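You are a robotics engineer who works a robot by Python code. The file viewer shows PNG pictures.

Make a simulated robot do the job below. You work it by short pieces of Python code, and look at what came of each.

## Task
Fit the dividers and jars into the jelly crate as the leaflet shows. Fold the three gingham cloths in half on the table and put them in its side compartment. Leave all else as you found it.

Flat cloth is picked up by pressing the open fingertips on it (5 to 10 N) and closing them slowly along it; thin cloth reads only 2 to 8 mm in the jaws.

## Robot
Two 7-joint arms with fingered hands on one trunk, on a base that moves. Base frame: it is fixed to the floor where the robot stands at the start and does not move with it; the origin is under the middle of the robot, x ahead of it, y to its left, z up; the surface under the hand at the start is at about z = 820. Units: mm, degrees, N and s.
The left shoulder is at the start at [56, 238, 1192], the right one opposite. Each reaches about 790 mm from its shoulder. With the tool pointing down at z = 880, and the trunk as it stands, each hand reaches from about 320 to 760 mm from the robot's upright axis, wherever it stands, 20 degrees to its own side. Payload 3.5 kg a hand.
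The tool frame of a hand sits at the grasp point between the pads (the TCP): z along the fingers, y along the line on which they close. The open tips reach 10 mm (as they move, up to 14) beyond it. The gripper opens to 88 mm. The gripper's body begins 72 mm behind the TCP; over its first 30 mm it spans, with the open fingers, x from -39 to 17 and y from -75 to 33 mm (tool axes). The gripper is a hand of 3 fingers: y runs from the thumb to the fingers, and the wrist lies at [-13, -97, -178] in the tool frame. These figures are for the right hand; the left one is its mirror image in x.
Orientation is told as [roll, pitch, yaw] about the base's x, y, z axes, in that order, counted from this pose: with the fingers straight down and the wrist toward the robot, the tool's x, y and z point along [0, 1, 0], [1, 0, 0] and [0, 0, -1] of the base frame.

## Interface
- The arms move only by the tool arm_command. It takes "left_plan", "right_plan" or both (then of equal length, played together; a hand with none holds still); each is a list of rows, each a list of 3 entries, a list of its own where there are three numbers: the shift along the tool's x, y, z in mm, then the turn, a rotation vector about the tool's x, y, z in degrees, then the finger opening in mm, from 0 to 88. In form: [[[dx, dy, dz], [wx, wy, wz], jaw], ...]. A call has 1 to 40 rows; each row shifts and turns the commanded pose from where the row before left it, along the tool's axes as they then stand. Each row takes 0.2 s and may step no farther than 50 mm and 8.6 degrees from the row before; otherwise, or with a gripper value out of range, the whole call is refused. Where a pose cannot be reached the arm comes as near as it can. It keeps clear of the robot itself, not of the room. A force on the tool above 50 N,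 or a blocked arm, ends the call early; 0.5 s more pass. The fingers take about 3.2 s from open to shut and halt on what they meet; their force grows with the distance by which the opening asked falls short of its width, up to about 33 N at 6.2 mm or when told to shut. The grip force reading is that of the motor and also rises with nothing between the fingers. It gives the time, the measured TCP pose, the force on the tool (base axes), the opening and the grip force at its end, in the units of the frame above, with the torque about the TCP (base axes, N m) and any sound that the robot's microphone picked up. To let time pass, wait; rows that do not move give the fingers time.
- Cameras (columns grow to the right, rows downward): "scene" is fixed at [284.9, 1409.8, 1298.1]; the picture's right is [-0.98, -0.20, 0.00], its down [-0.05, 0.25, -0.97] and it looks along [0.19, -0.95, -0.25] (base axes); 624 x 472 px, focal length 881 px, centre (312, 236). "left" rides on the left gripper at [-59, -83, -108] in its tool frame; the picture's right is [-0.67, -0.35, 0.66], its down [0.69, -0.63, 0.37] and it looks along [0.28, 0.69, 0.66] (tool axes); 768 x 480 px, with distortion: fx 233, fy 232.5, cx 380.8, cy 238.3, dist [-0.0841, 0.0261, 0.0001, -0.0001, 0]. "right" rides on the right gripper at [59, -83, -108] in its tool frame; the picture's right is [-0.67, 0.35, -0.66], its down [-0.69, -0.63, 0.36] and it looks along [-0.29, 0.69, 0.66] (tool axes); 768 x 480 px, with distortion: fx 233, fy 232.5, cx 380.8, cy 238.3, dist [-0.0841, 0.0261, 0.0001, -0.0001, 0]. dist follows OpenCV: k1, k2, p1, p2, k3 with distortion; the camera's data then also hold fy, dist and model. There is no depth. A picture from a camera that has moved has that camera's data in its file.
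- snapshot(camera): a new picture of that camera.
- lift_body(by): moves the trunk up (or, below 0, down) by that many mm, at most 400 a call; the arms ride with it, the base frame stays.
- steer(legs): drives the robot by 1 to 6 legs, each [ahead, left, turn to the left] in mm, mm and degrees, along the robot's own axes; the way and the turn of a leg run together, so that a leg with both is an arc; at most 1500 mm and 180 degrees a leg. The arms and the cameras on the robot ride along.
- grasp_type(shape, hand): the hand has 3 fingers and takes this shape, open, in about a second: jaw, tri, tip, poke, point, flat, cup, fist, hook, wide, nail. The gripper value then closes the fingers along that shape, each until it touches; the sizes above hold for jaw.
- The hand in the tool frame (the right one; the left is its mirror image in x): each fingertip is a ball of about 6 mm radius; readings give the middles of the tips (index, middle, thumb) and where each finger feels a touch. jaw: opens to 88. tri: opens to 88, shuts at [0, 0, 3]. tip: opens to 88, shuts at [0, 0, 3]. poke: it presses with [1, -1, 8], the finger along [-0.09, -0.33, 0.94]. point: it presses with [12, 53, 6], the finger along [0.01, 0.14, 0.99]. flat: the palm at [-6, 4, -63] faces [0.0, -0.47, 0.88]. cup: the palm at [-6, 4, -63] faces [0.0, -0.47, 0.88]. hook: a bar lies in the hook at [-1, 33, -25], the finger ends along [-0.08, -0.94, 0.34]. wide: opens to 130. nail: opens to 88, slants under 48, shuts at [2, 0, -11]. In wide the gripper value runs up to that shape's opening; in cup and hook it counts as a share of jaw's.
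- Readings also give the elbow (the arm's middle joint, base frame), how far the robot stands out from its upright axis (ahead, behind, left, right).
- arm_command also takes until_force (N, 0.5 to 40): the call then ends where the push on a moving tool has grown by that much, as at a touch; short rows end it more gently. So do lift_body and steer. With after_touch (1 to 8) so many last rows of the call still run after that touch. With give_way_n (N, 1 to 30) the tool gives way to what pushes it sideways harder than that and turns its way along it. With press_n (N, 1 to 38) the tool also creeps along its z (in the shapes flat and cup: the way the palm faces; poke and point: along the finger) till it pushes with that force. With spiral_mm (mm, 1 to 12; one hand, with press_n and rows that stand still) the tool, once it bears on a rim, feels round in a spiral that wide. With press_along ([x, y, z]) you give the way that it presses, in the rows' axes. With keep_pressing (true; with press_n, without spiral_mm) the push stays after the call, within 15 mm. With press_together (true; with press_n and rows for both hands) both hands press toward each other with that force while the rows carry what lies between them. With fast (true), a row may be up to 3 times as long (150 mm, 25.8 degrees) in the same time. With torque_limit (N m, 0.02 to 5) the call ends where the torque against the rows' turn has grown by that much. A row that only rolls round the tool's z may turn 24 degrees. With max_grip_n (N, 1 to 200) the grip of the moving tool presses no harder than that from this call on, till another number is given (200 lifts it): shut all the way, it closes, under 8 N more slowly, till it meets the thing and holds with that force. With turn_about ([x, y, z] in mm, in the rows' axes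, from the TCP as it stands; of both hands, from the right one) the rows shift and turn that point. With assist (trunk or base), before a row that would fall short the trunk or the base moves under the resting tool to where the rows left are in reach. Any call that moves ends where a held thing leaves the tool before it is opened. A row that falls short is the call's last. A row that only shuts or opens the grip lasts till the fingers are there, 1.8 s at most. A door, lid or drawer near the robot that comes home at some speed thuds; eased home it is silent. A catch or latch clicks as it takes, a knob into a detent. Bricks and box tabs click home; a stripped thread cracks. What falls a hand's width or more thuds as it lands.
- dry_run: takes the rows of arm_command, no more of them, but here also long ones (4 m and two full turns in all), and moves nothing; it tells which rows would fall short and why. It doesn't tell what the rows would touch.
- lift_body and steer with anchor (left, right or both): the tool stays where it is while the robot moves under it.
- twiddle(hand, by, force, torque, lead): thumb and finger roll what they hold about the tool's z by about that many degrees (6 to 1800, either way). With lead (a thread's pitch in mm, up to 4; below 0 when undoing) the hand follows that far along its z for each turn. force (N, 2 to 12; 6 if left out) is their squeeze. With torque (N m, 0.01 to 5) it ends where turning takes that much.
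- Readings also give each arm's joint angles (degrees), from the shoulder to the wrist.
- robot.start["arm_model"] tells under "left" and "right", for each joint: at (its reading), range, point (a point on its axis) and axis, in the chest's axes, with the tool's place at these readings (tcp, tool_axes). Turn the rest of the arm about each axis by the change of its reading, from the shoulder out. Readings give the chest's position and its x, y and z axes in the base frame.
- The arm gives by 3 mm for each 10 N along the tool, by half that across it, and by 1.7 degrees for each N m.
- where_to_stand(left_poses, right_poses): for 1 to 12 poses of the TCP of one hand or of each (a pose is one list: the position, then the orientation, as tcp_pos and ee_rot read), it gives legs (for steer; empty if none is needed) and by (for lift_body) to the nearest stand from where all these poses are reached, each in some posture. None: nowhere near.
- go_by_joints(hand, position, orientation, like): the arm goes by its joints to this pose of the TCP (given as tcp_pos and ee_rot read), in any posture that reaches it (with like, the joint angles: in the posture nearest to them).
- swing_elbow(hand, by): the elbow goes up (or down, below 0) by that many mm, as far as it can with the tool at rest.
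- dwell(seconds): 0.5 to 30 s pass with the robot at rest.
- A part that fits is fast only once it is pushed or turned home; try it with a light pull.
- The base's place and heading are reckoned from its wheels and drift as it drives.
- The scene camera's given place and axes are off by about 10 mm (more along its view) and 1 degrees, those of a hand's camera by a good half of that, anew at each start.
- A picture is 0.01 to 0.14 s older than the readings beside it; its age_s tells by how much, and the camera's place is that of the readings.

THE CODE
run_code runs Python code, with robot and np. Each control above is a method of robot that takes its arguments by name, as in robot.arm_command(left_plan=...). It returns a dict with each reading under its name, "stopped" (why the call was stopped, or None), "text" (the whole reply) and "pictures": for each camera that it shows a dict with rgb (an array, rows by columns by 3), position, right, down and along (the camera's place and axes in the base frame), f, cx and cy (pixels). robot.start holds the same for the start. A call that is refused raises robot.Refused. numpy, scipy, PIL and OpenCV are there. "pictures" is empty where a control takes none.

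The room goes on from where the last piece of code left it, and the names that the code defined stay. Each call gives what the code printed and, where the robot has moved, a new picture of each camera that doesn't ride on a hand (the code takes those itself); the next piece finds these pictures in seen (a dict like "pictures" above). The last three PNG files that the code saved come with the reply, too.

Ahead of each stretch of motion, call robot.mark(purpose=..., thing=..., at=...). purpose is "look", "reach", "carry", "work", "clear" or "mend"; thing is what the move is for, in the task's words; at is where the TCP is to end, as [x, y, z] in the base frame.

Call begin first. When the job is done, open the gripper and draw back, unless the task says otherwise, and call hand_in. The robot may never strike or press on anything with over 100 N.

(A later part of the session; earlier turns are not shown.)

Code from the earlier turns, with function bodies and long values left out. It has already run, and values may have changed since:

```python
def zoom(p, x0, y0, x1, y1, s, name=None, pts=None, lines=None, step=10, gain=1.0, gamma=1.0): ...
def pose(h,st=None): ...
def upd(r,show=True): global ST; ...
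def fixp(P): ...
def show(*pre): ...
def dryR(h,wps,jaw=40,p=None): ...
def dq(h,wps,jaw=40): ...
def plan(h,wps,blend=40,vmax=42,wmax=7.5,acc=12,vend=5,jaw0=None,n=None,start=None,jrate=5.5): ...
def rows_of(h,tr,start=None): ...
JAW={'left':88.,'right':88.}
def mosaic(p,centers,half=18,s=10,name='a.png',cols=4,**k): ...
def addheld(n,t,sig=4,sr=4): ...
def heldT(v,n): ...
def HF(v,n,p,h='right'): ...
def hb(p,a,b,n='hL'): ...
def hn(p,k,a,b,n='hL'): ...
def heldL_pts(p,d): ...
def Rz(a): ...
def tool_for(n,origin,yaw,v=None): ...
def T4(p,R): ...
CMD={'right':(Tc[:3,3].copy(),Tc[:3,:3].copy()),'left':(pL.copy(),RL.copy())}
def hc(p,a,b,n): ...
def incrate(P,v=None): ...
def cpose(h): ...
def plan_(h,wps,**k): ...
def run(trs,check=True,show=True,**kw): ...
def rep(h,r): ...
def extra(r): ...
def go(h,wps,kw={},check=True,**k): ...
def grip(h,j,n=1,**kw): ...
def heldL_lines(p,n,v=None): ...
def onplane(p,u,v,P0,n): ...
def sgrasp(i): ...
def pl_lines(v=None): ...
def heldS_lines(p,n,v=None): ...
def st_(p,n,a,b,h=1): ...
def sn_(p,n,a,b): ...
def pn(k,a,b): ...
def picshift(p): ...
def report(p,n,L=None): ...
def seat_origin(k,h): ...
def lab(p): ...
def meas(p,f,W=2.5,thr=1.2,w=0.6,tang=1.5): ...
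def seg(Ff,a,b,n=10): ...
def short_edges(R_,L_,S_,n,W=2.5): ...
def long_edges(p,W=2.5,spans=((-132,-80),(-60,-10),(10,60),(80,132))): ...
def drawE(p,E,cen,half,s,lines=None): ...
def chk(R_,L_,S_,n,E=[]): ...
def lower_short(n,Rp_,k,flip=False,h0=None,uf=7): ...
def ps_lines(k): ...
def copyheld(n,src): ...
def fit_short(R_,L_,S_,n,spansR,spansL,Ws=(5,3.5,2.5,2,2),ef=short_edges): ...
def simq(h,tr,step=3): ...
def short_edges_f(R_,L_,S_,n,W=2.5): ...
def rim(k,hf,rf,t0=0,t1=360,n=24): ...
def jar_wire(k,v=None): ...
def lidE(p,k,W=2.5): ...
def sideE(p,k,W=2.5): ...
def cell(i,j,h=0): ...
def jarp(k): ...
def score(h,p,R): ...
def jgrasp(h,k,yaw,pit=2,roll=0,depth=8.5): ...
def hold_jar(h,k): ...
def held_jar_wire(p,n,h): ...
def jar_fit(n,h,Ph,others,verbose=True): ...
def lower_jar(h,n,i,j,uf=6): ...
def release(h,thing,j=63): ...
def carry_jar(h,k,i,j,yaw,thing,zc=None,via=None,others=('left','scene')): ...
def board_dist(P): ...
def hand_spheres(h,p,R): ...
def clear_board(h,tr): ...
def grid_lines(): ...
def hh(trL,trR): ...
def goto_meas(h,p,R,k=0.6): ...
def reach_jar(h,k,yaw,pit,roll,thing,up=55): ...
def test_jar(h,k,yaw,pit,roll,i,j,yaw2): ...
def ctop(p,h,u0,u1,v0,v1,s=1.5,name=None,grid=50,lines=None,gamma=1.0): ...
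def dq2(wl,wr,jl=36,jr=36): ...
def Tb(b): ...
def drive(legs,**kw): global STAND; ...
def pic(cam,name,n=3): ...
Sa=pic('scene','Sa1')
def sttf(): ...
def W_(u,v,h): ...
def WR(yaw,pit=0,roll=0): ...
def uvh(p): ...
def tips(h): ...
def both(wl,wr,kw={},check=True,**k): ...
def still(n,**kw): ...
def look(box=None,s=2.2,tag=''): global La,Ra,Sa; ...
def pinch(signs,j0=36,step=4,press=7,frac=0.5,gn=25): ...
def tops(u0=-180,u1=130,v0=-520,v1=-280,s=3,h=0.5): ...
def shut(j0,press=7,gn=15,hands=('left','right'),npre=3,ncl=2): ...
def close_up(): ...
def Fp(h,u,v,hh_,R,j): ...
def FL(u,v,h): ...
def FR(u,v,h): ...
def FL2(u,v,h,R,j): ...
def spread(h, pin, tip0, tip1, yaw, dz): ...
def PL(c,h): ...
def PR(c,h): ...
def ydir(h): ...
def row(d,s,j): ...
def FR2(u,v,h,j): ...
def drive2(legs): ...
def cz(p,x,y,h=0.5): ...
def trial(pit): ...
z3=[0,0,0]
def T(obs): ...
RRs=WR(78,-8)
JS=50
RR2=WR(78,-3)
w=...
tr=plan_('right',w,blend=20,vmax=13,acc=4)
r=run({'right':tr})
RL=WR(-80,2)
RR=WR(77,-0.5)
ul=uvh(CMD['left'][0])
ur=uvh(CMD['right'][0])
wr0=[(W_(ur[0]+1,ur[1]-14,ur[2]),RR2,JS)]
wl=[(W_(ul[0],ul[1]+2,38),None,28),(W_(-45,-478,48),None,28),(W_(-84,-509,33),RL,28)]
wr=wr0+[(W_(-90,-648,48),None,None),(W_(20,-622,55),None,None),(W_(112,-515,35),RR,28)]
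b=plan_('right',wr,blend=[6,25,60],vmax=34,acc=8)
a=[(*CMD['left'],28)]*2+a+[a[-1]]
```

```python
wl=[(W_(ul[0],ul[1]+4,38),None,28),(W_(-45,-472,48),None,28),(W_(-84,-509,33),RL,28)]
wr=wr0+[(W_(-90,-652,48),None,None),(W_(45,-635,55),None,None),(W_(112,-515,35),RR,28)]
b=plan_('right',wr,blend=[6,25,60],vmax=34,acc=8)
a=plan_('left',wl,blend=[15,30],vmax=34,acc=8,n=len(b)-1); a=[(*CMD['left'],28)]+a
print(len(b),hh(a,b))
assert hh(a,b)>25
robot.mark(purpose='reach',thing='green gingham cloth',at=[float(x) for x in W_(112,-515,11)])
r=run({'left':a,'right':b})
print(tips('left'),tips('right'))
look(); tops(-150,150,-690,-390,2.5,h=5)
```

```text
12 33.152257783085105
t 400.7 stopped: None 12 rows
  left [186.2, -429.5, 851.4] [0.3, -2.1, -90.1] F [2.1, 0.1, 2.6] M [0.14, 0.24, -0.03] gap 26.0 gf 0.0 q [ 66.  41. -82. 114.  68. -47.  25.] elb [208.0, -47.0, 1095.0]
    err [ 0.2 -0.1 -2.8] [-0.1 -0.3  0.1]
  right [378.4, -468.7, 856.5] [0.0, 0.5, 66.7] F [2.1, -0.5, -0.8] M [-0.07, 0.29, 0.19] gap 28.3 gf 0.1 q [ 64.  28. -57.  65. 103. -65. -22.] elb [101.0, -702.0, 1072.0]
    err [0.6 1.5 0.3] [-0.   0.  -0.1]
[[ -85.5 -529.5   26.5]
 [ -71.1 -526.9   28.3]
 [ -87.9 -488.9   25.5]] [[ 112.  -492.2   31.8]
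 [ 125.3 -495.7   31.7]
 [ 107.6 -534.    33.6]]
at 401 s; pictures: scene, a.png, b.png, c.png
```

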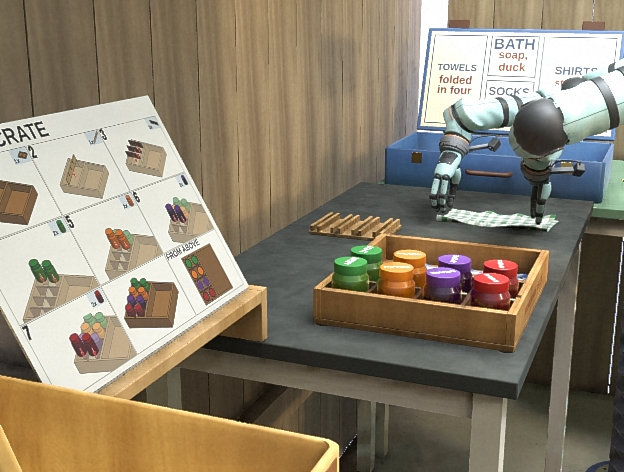

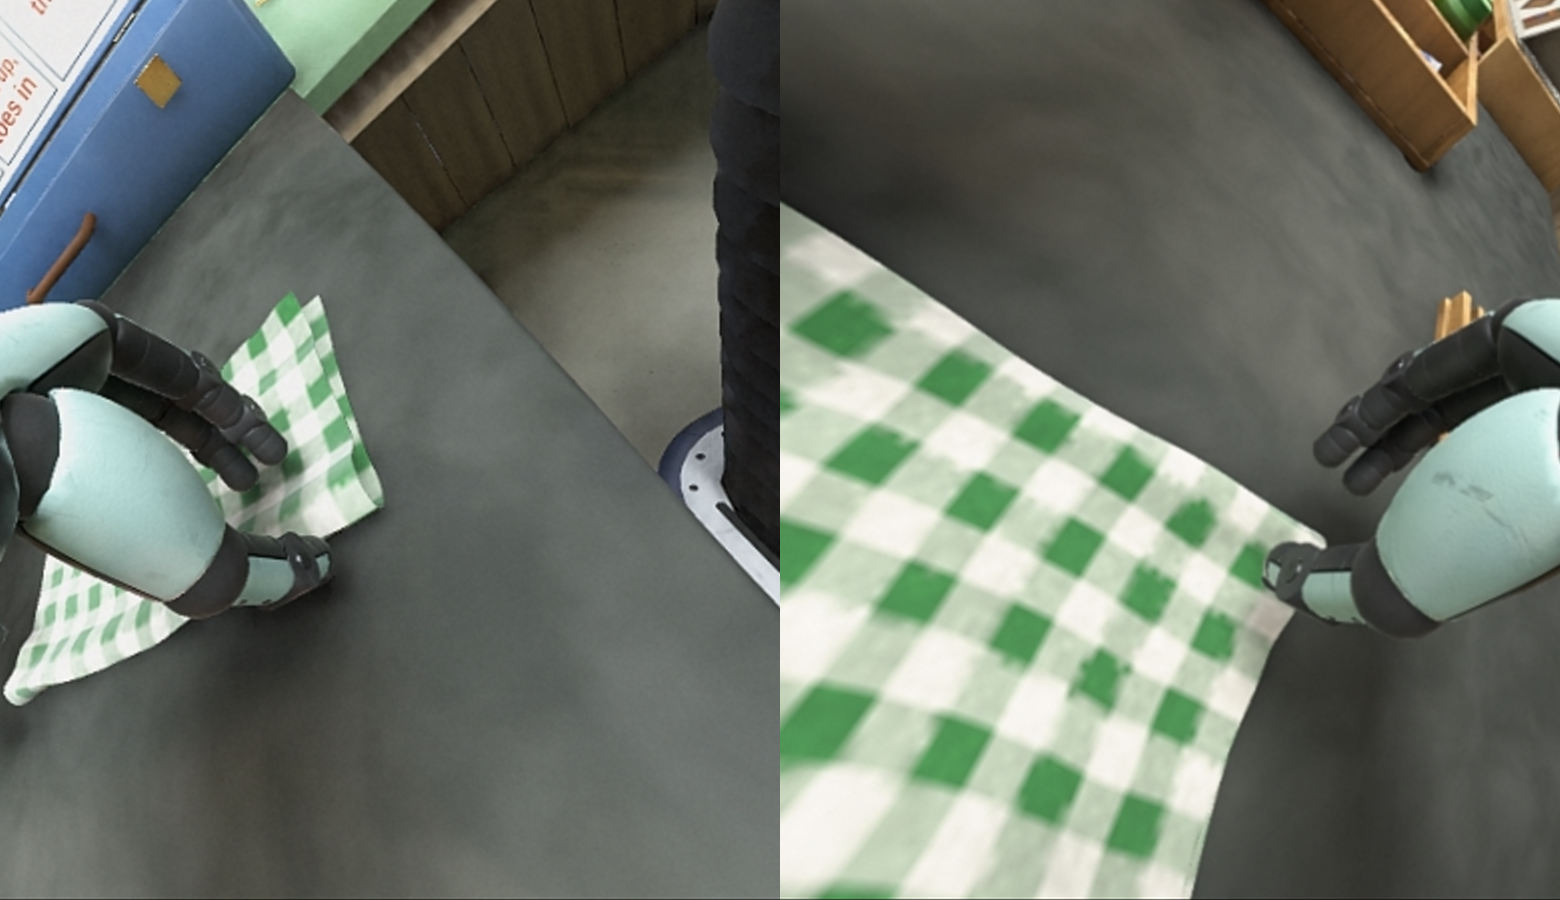

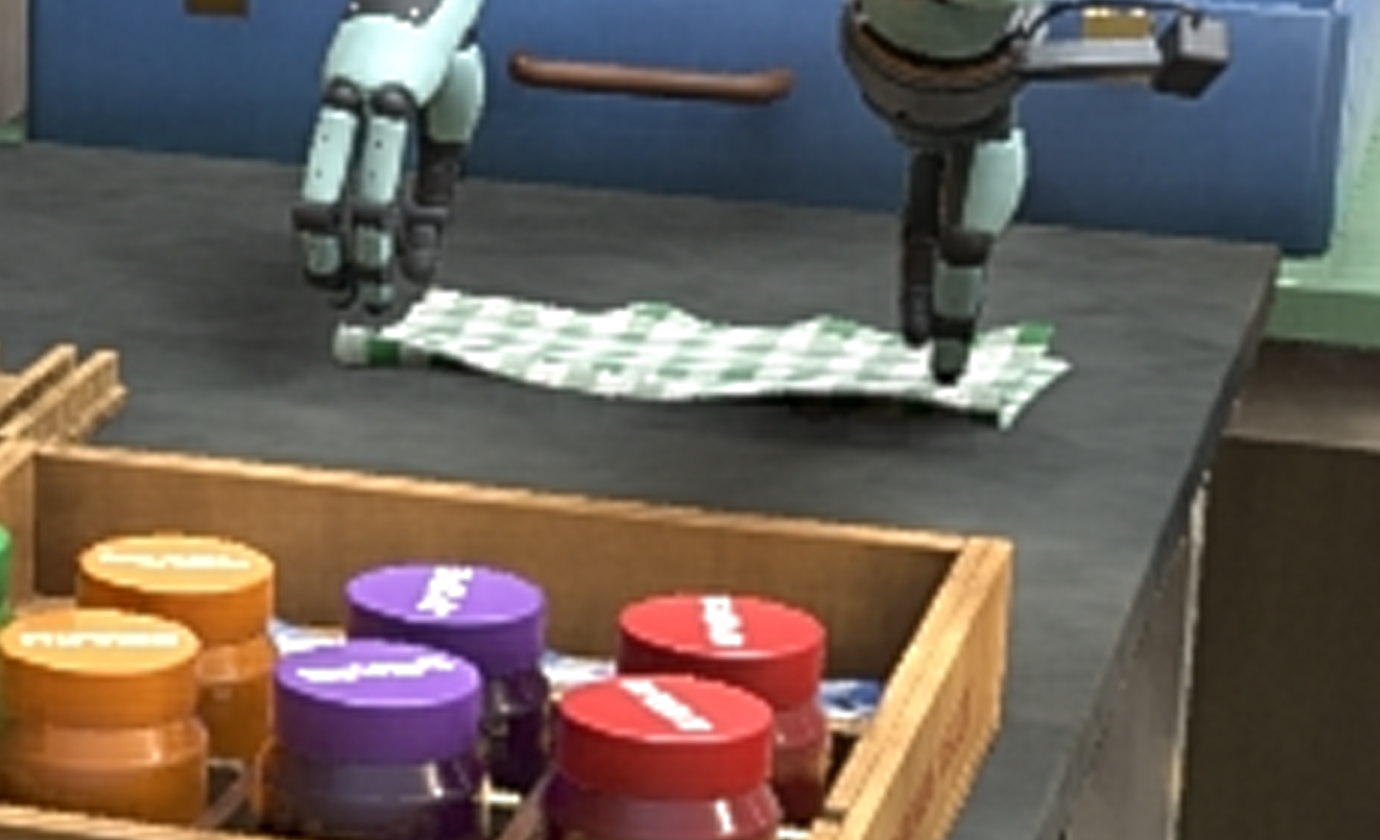

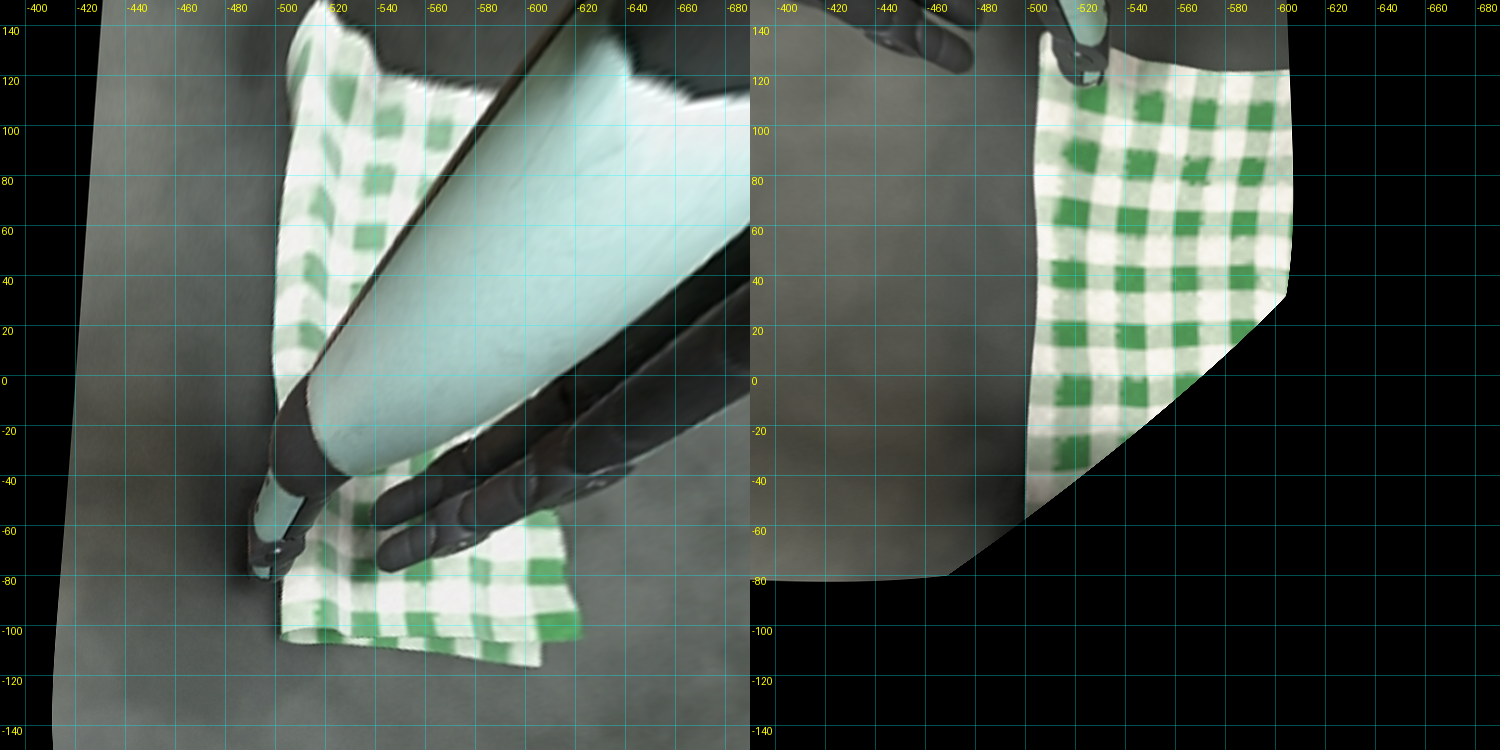

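```python
ml=uvh(pose('left')[0]); mr=uvh(pose('right')[0]); print(ml,mr)
pl=W_(*(uvh(CMD['left'][0])+[0,-3,11.3-ml[2]])); pr=W_(*(uvh(CMD['right'][0])+[-2,-3.5,11.3-mr[2]]))
r=both([(pl,RL,28)],[(pr,RR,28)],vmax=12,acc=5)
print(tips('left'),tips('right'))
rows=[[z3,z3,28]]*4+[[z3,z3,j] for j in (23,18,13)]+[[z3,z3,0]]*2
r=upd(robot.arm_command(left_plan=rows,right_plan=rows,press_n=6,max_grip_n=18),False)
print(r['time'],r['stopped'])
for h in ('left','right'):
    JAW[h]=0; CMD[h]=pose(h); rep(h,r); print(uvh(pose(h)[0]),r[h+'_fingertips'])
look(); close_up(); tops(-150,150,-690,-390,2.5,h=3)
```

```text
[ -83.9 -508.9   30.3] [ 112.2 -513.4   35.4]
t 401.8 stopped: None 3 rows
  left [185.6, -433.0, 832.6] [0.3, -2.1, -90.1] F [0.2, 1.4, 0.6] M [-0.13, 0.13, 0.18] gap 26.0 gf 0.1 q [ 64.  39. -83. 111.  66. -46.  24.] elb [205.0, -51.0, 1082.0]
    err [ 0.2 -0.7 -2.7] [-0.1 -0.3  0.1]
  right [375.6, -472.1, 832.5] [0.0, 0.5, 66.7] F [2.4, -0.4, -1.6] M [-0.05, 0.21, 0.14] gap 28.3 gf 0.0 q [ 62.  26. -57.  63. 102. -64. -25.] elb [96.0, -698.0, 1060.0]
    err [0.4 1.1 0.3] [ 0.  -0.  -0.1]
  uvh [ -83.9 -512.5   11.5] [ 110.  -517.2   11.4]
[[ -85.5 -533.     7.7]
 [ -71.  -530.5    9.5]
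 [ -87.9 -492.4    6.7]] [[ 109.9 -496.1    7.8]
 [ 123.2 -499.6    7.7]
 [ 105.4 -537.8    9.6]]
406.8 None
  left [185.1, -433.2, 829.8] [0.3, -2.3, -90.1] F [-0.8, -0.3, 5.0] M [-0.11, 0.02, 0.13] gap 8.0 gf 18.2 q [ 63.  39. -83. 110.  66. -45.  23.] elb [204.0, -52.0, 1080.0]
[ -84.4 -512.8    8.7] [[-2.9, 8.6, 2.4], [9.6, 8.0, 2.0], [-0.7, -2.1, -0.5]]
  right [375.5, -472.1, 830.1] [-0.1, 0.4, 66.7] F [0.7, 0.5, 6.4] M [-0.1, 0.33, 0.08] gap 0.0 gf 18.1 q [ 62.  26. -57.  62. 102. -63. -26.] elb [96.0, -696.0, 1058.0]
[ 109.9 -517.2    9. ] [[4.4, 1.3, 3.4], [-5.2, 0.8, 3.1], [0.1, -10.4, 2.0]]
at 407 s; pictures: scene, a.png, b.png, c.png
```

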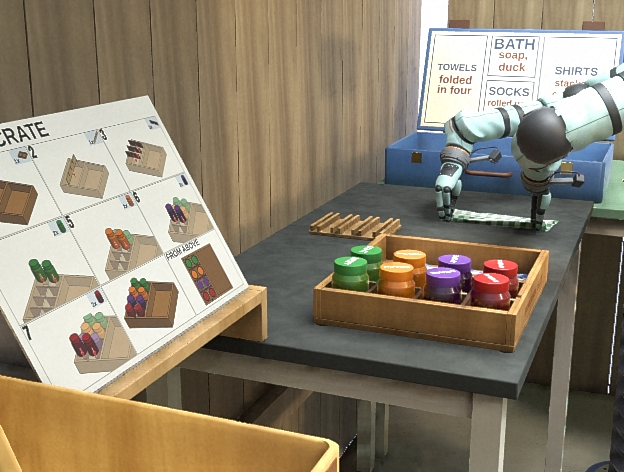

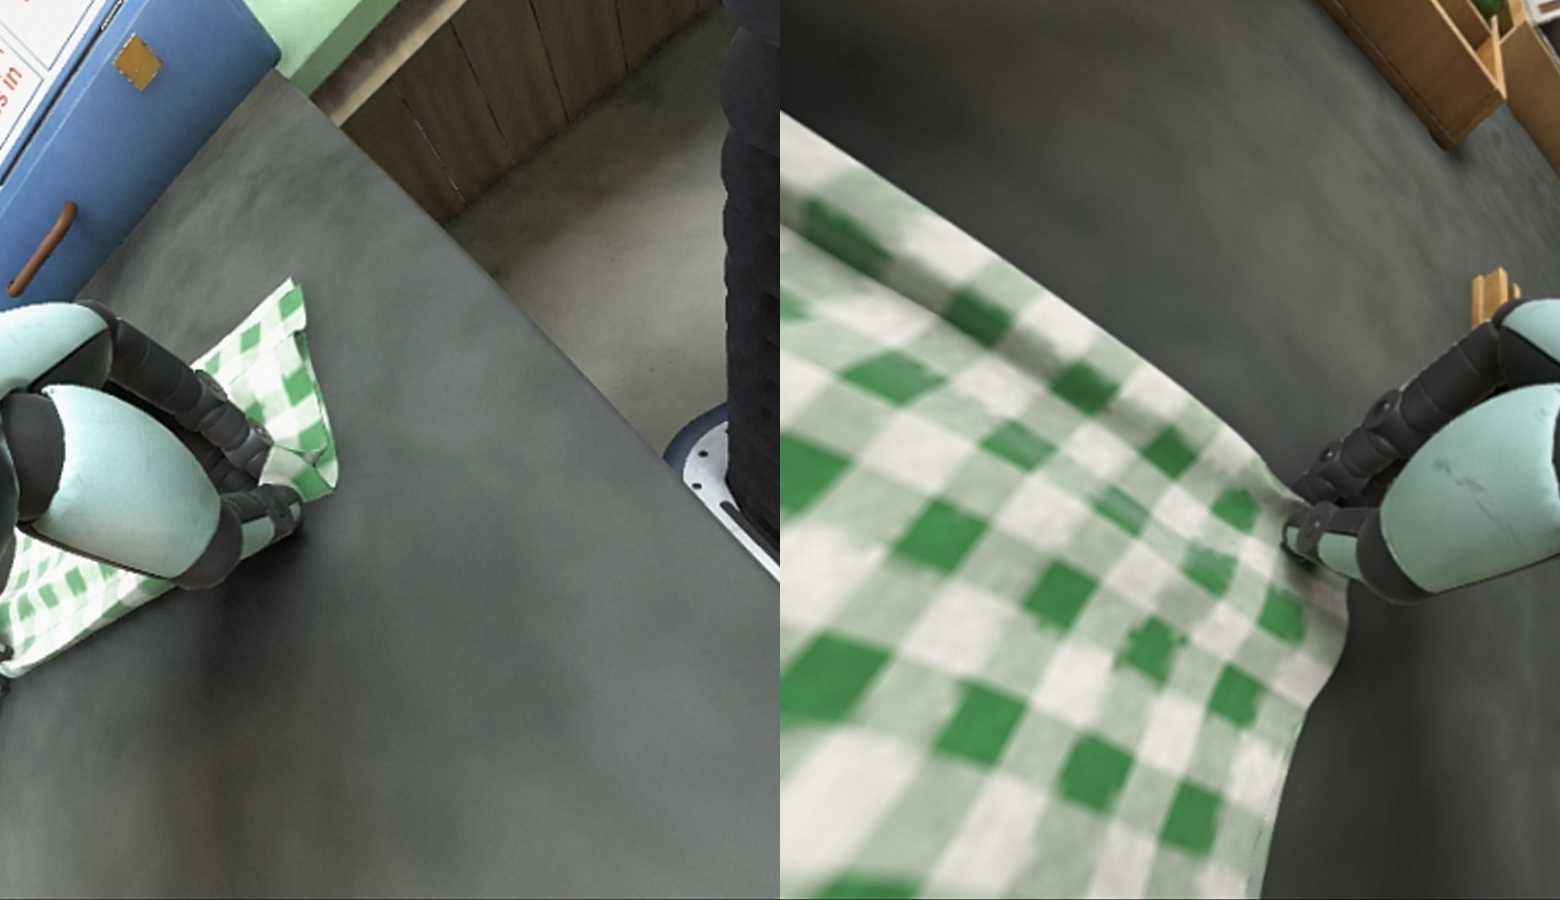

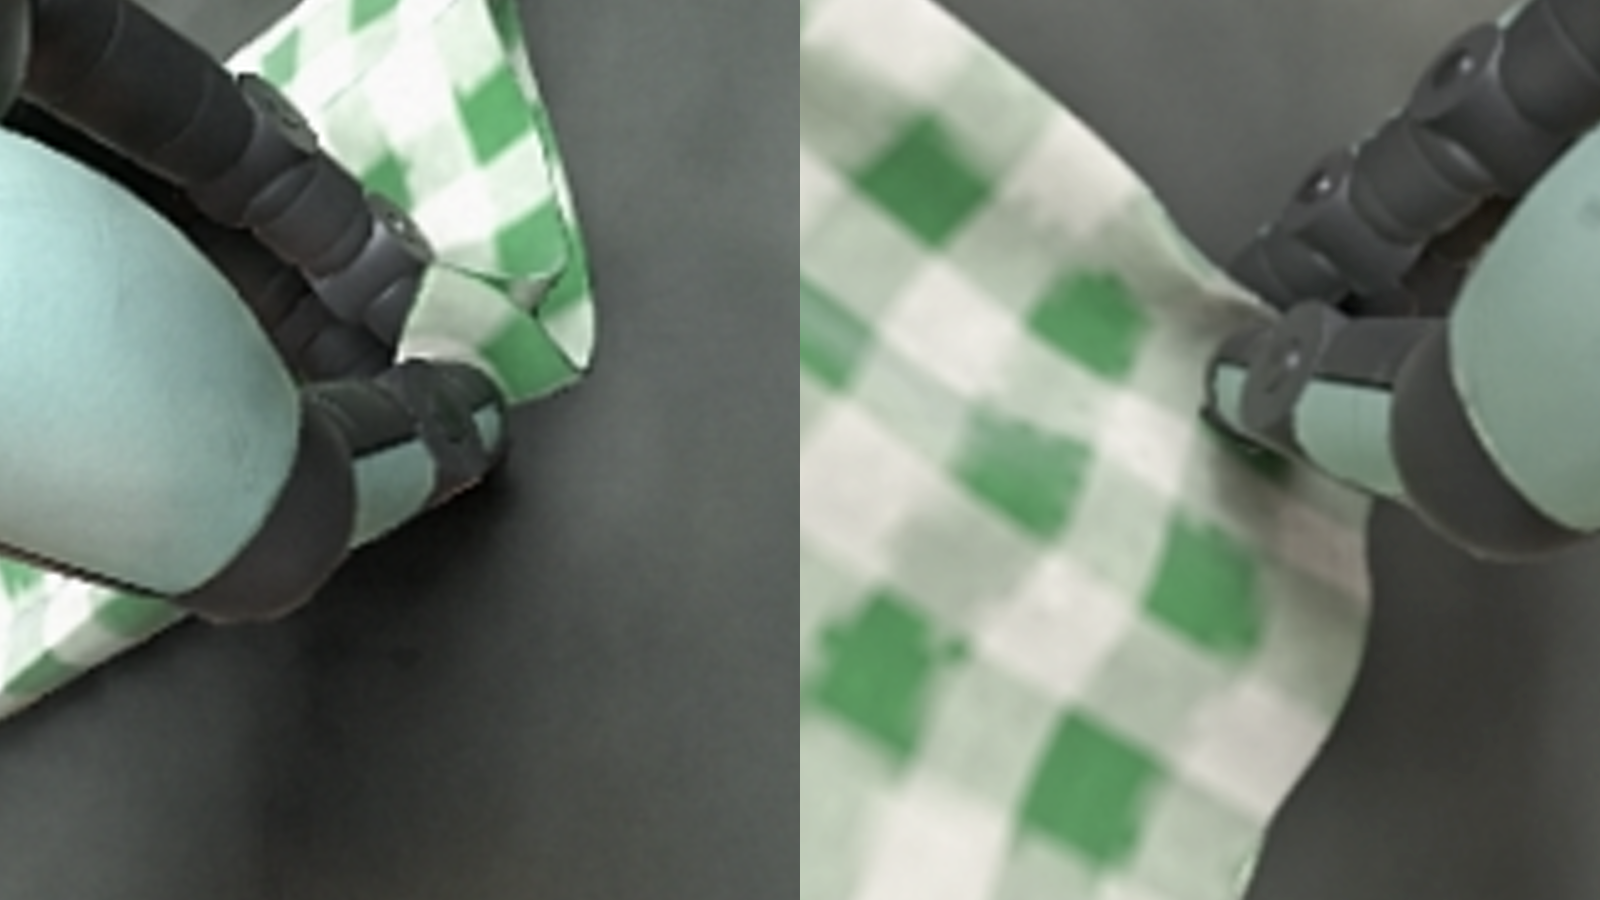

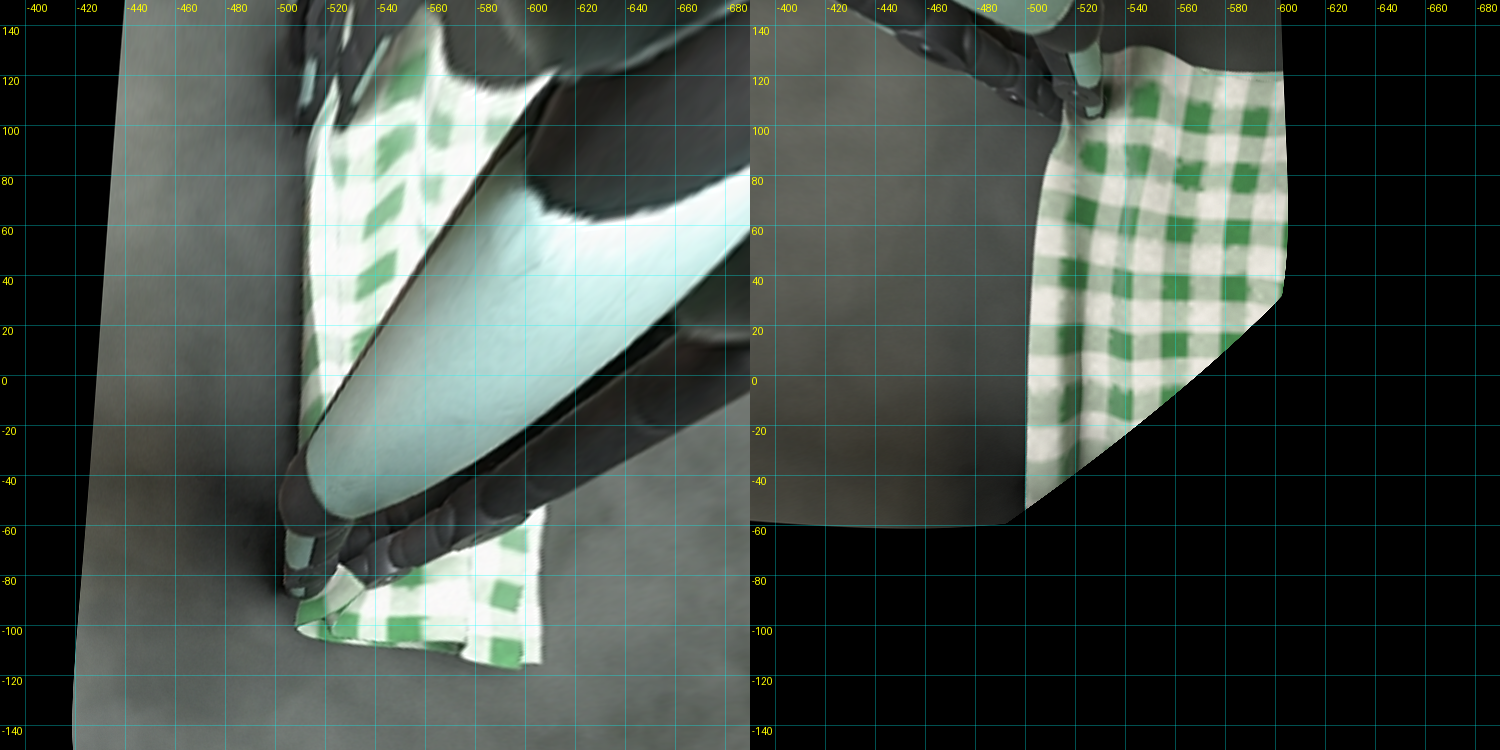

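```python
robot.mark(purpose='carry',thing='green gingham cloth',at=[float(x) for x in W_(100,-520,160)])
r=both([(W_(-85,-514,34),RL,0)],[(W_(109,-519,32),RR,0)],vmax=8,acc=3)
print(r['left_fingertips'],r['right_fingertips'])
look(); zoom(Sa,425,185,575,245,10,'c.png',step=0)
```

```text
t 407.9 stopped: None 4 rows
  left [184.6, -433.6, 852.6] [0.1, -1.8, -90.1] F [-1.8, 0.3, -0.1] M [-0.07, -0.12, 0.16] gap 7.8 gf 17.7 q [ 66.  40. -82. 113.  68. -48.  26.] elb [210.0, -51.0, 1095.0]
    err [ 0.4  0.6 -2.6] [ 0.2 -0.1  0.1]
  right [374.6, -473.8, 851.1] [-0.1, 0.5, 66.7] F [0.9, 1.2, -1.6] M [-0.18, 0.11, 0.15] gap 0.0 gf 18.0 q [ 63.  28. -57.  66. 103. -65. -22.] elb [97.0, -706.0, 1067.0]
    err [ 0.4 -0.2 -2.1] [-0.  -0.1 -0.1]
  uvh [ -84.8 -513.3   31.5] [ 109.3 -519.1   30. ]
[[-2.9, 8.6, 2.4], [9.6, 8.0, 2.0], [-0.7, -2.1, -0.5]] [[5.2, 1.6, 2.8], [-5.2, 0.8, 3.1], [-0.5, -9.3, 2.5]]
at 408 s; pictures: scene, a.png, b.png, c.png
```

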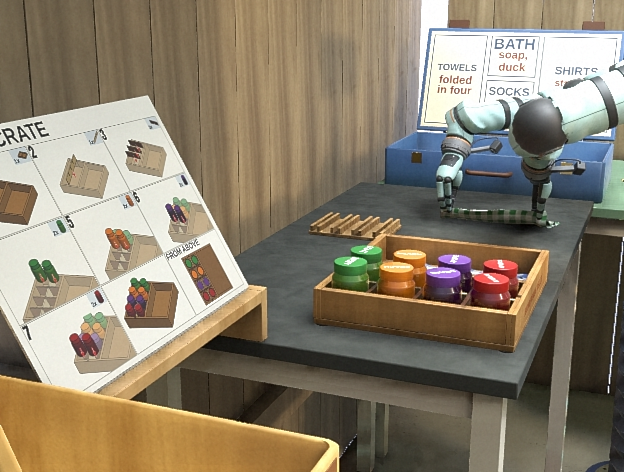

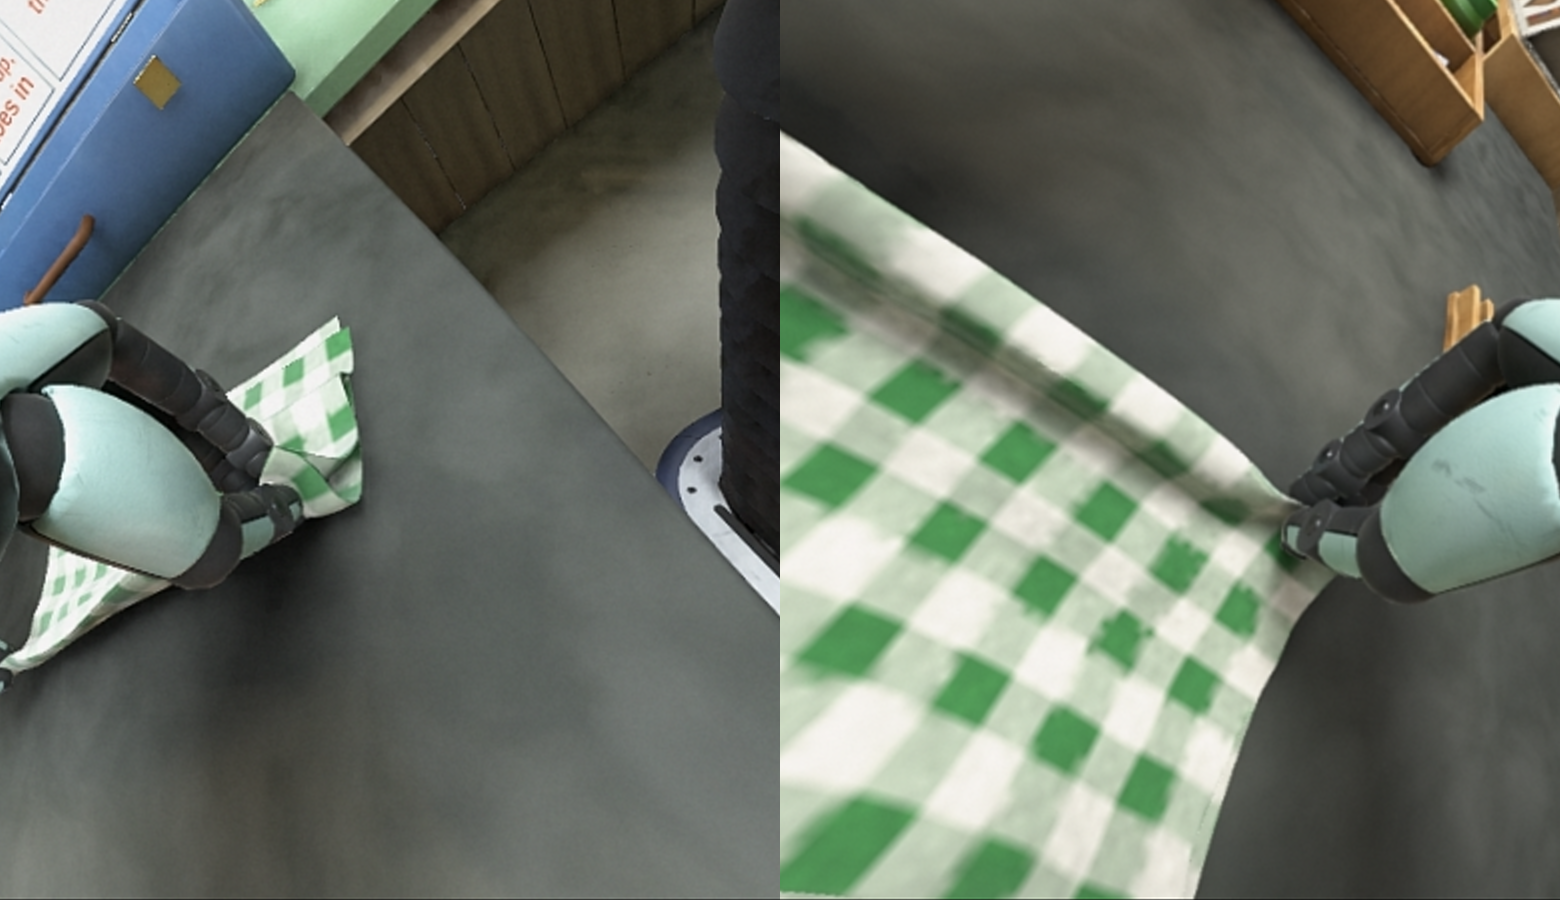

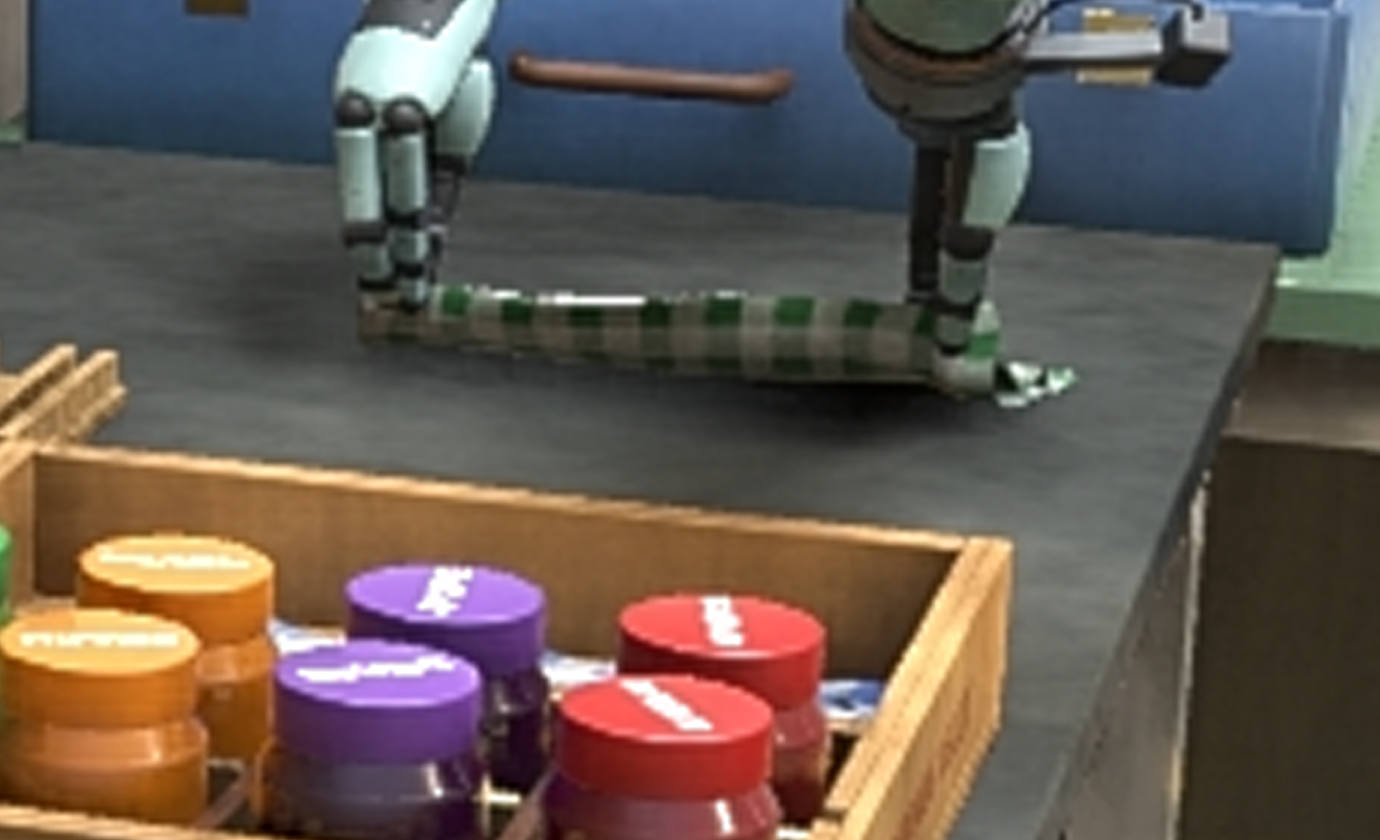

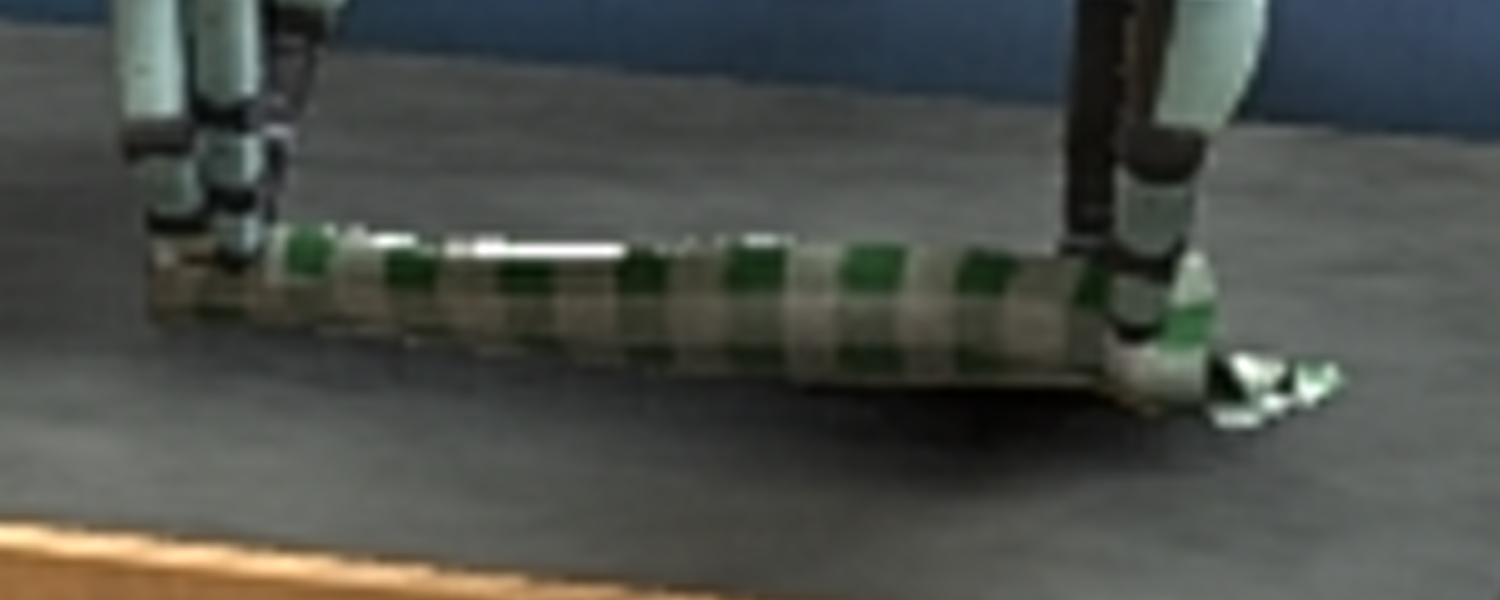

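```python
robot.mark(purpose='carry',thing='green gingham cloth',at=[float(x) for x in W_(96,-540,163)])
r=both([(W_(-89,-535,85),RL,0),(W_(-98,-540,163),RL,0)],[(W_(105,-540,85),RR,0),(W_(96,-541,163),RR,0)],blend=30,vmax=20,acc=4)
print(r['left_fingertips'],r['right_fingertips'])
look(); zoom(Sa,415,140,585,245,9,'c.png',step=0)
```

```text
t 410.7 stopped: None 10 rows
  left [167.6, -458.2, 981.4] [-0.3, -1.9, -90.1] F [-1.9, 1.1, 1.8] M [-0.05, -0.24, 0.16] gap 7.8 gf 17.5 q [ 83.  42. -76. 122.  84. -58.  38.] elb [234.0, -74.0, 1181.0]
    err [ 0.9 -0.7 -2.8] [0.1 0.3 0.1]
  right [357.7, -494.2, 981.9] [0.0, 0.5, 66.7] F [1.9, -0.3, -1.3] M [0.06, 0.14, 0.04] gap 0.0 gf 18.0 q [ 71.  41. -54.  83. 112. -76.  -6.] elb [97.0, -754.0, 1133.0]
    err [ 0.2 -1.3 -2.3] [ 0.  -0.  -0.1]
  uvh [ -97.1 -540.5  160.3] [  96.3 -542.2  160.8]
[[-2.9, 8.6, 2.4], [9.6, 8.0, 2.0], [-0.7, -2.1, -0.5]] [[5.2, 1.6, 2.8], [-5.2, 0.8, 3.1], [-0.5, -9.3, 2.5]]
at 416 s; pictures: scene, a.png, b.png, c.png
```

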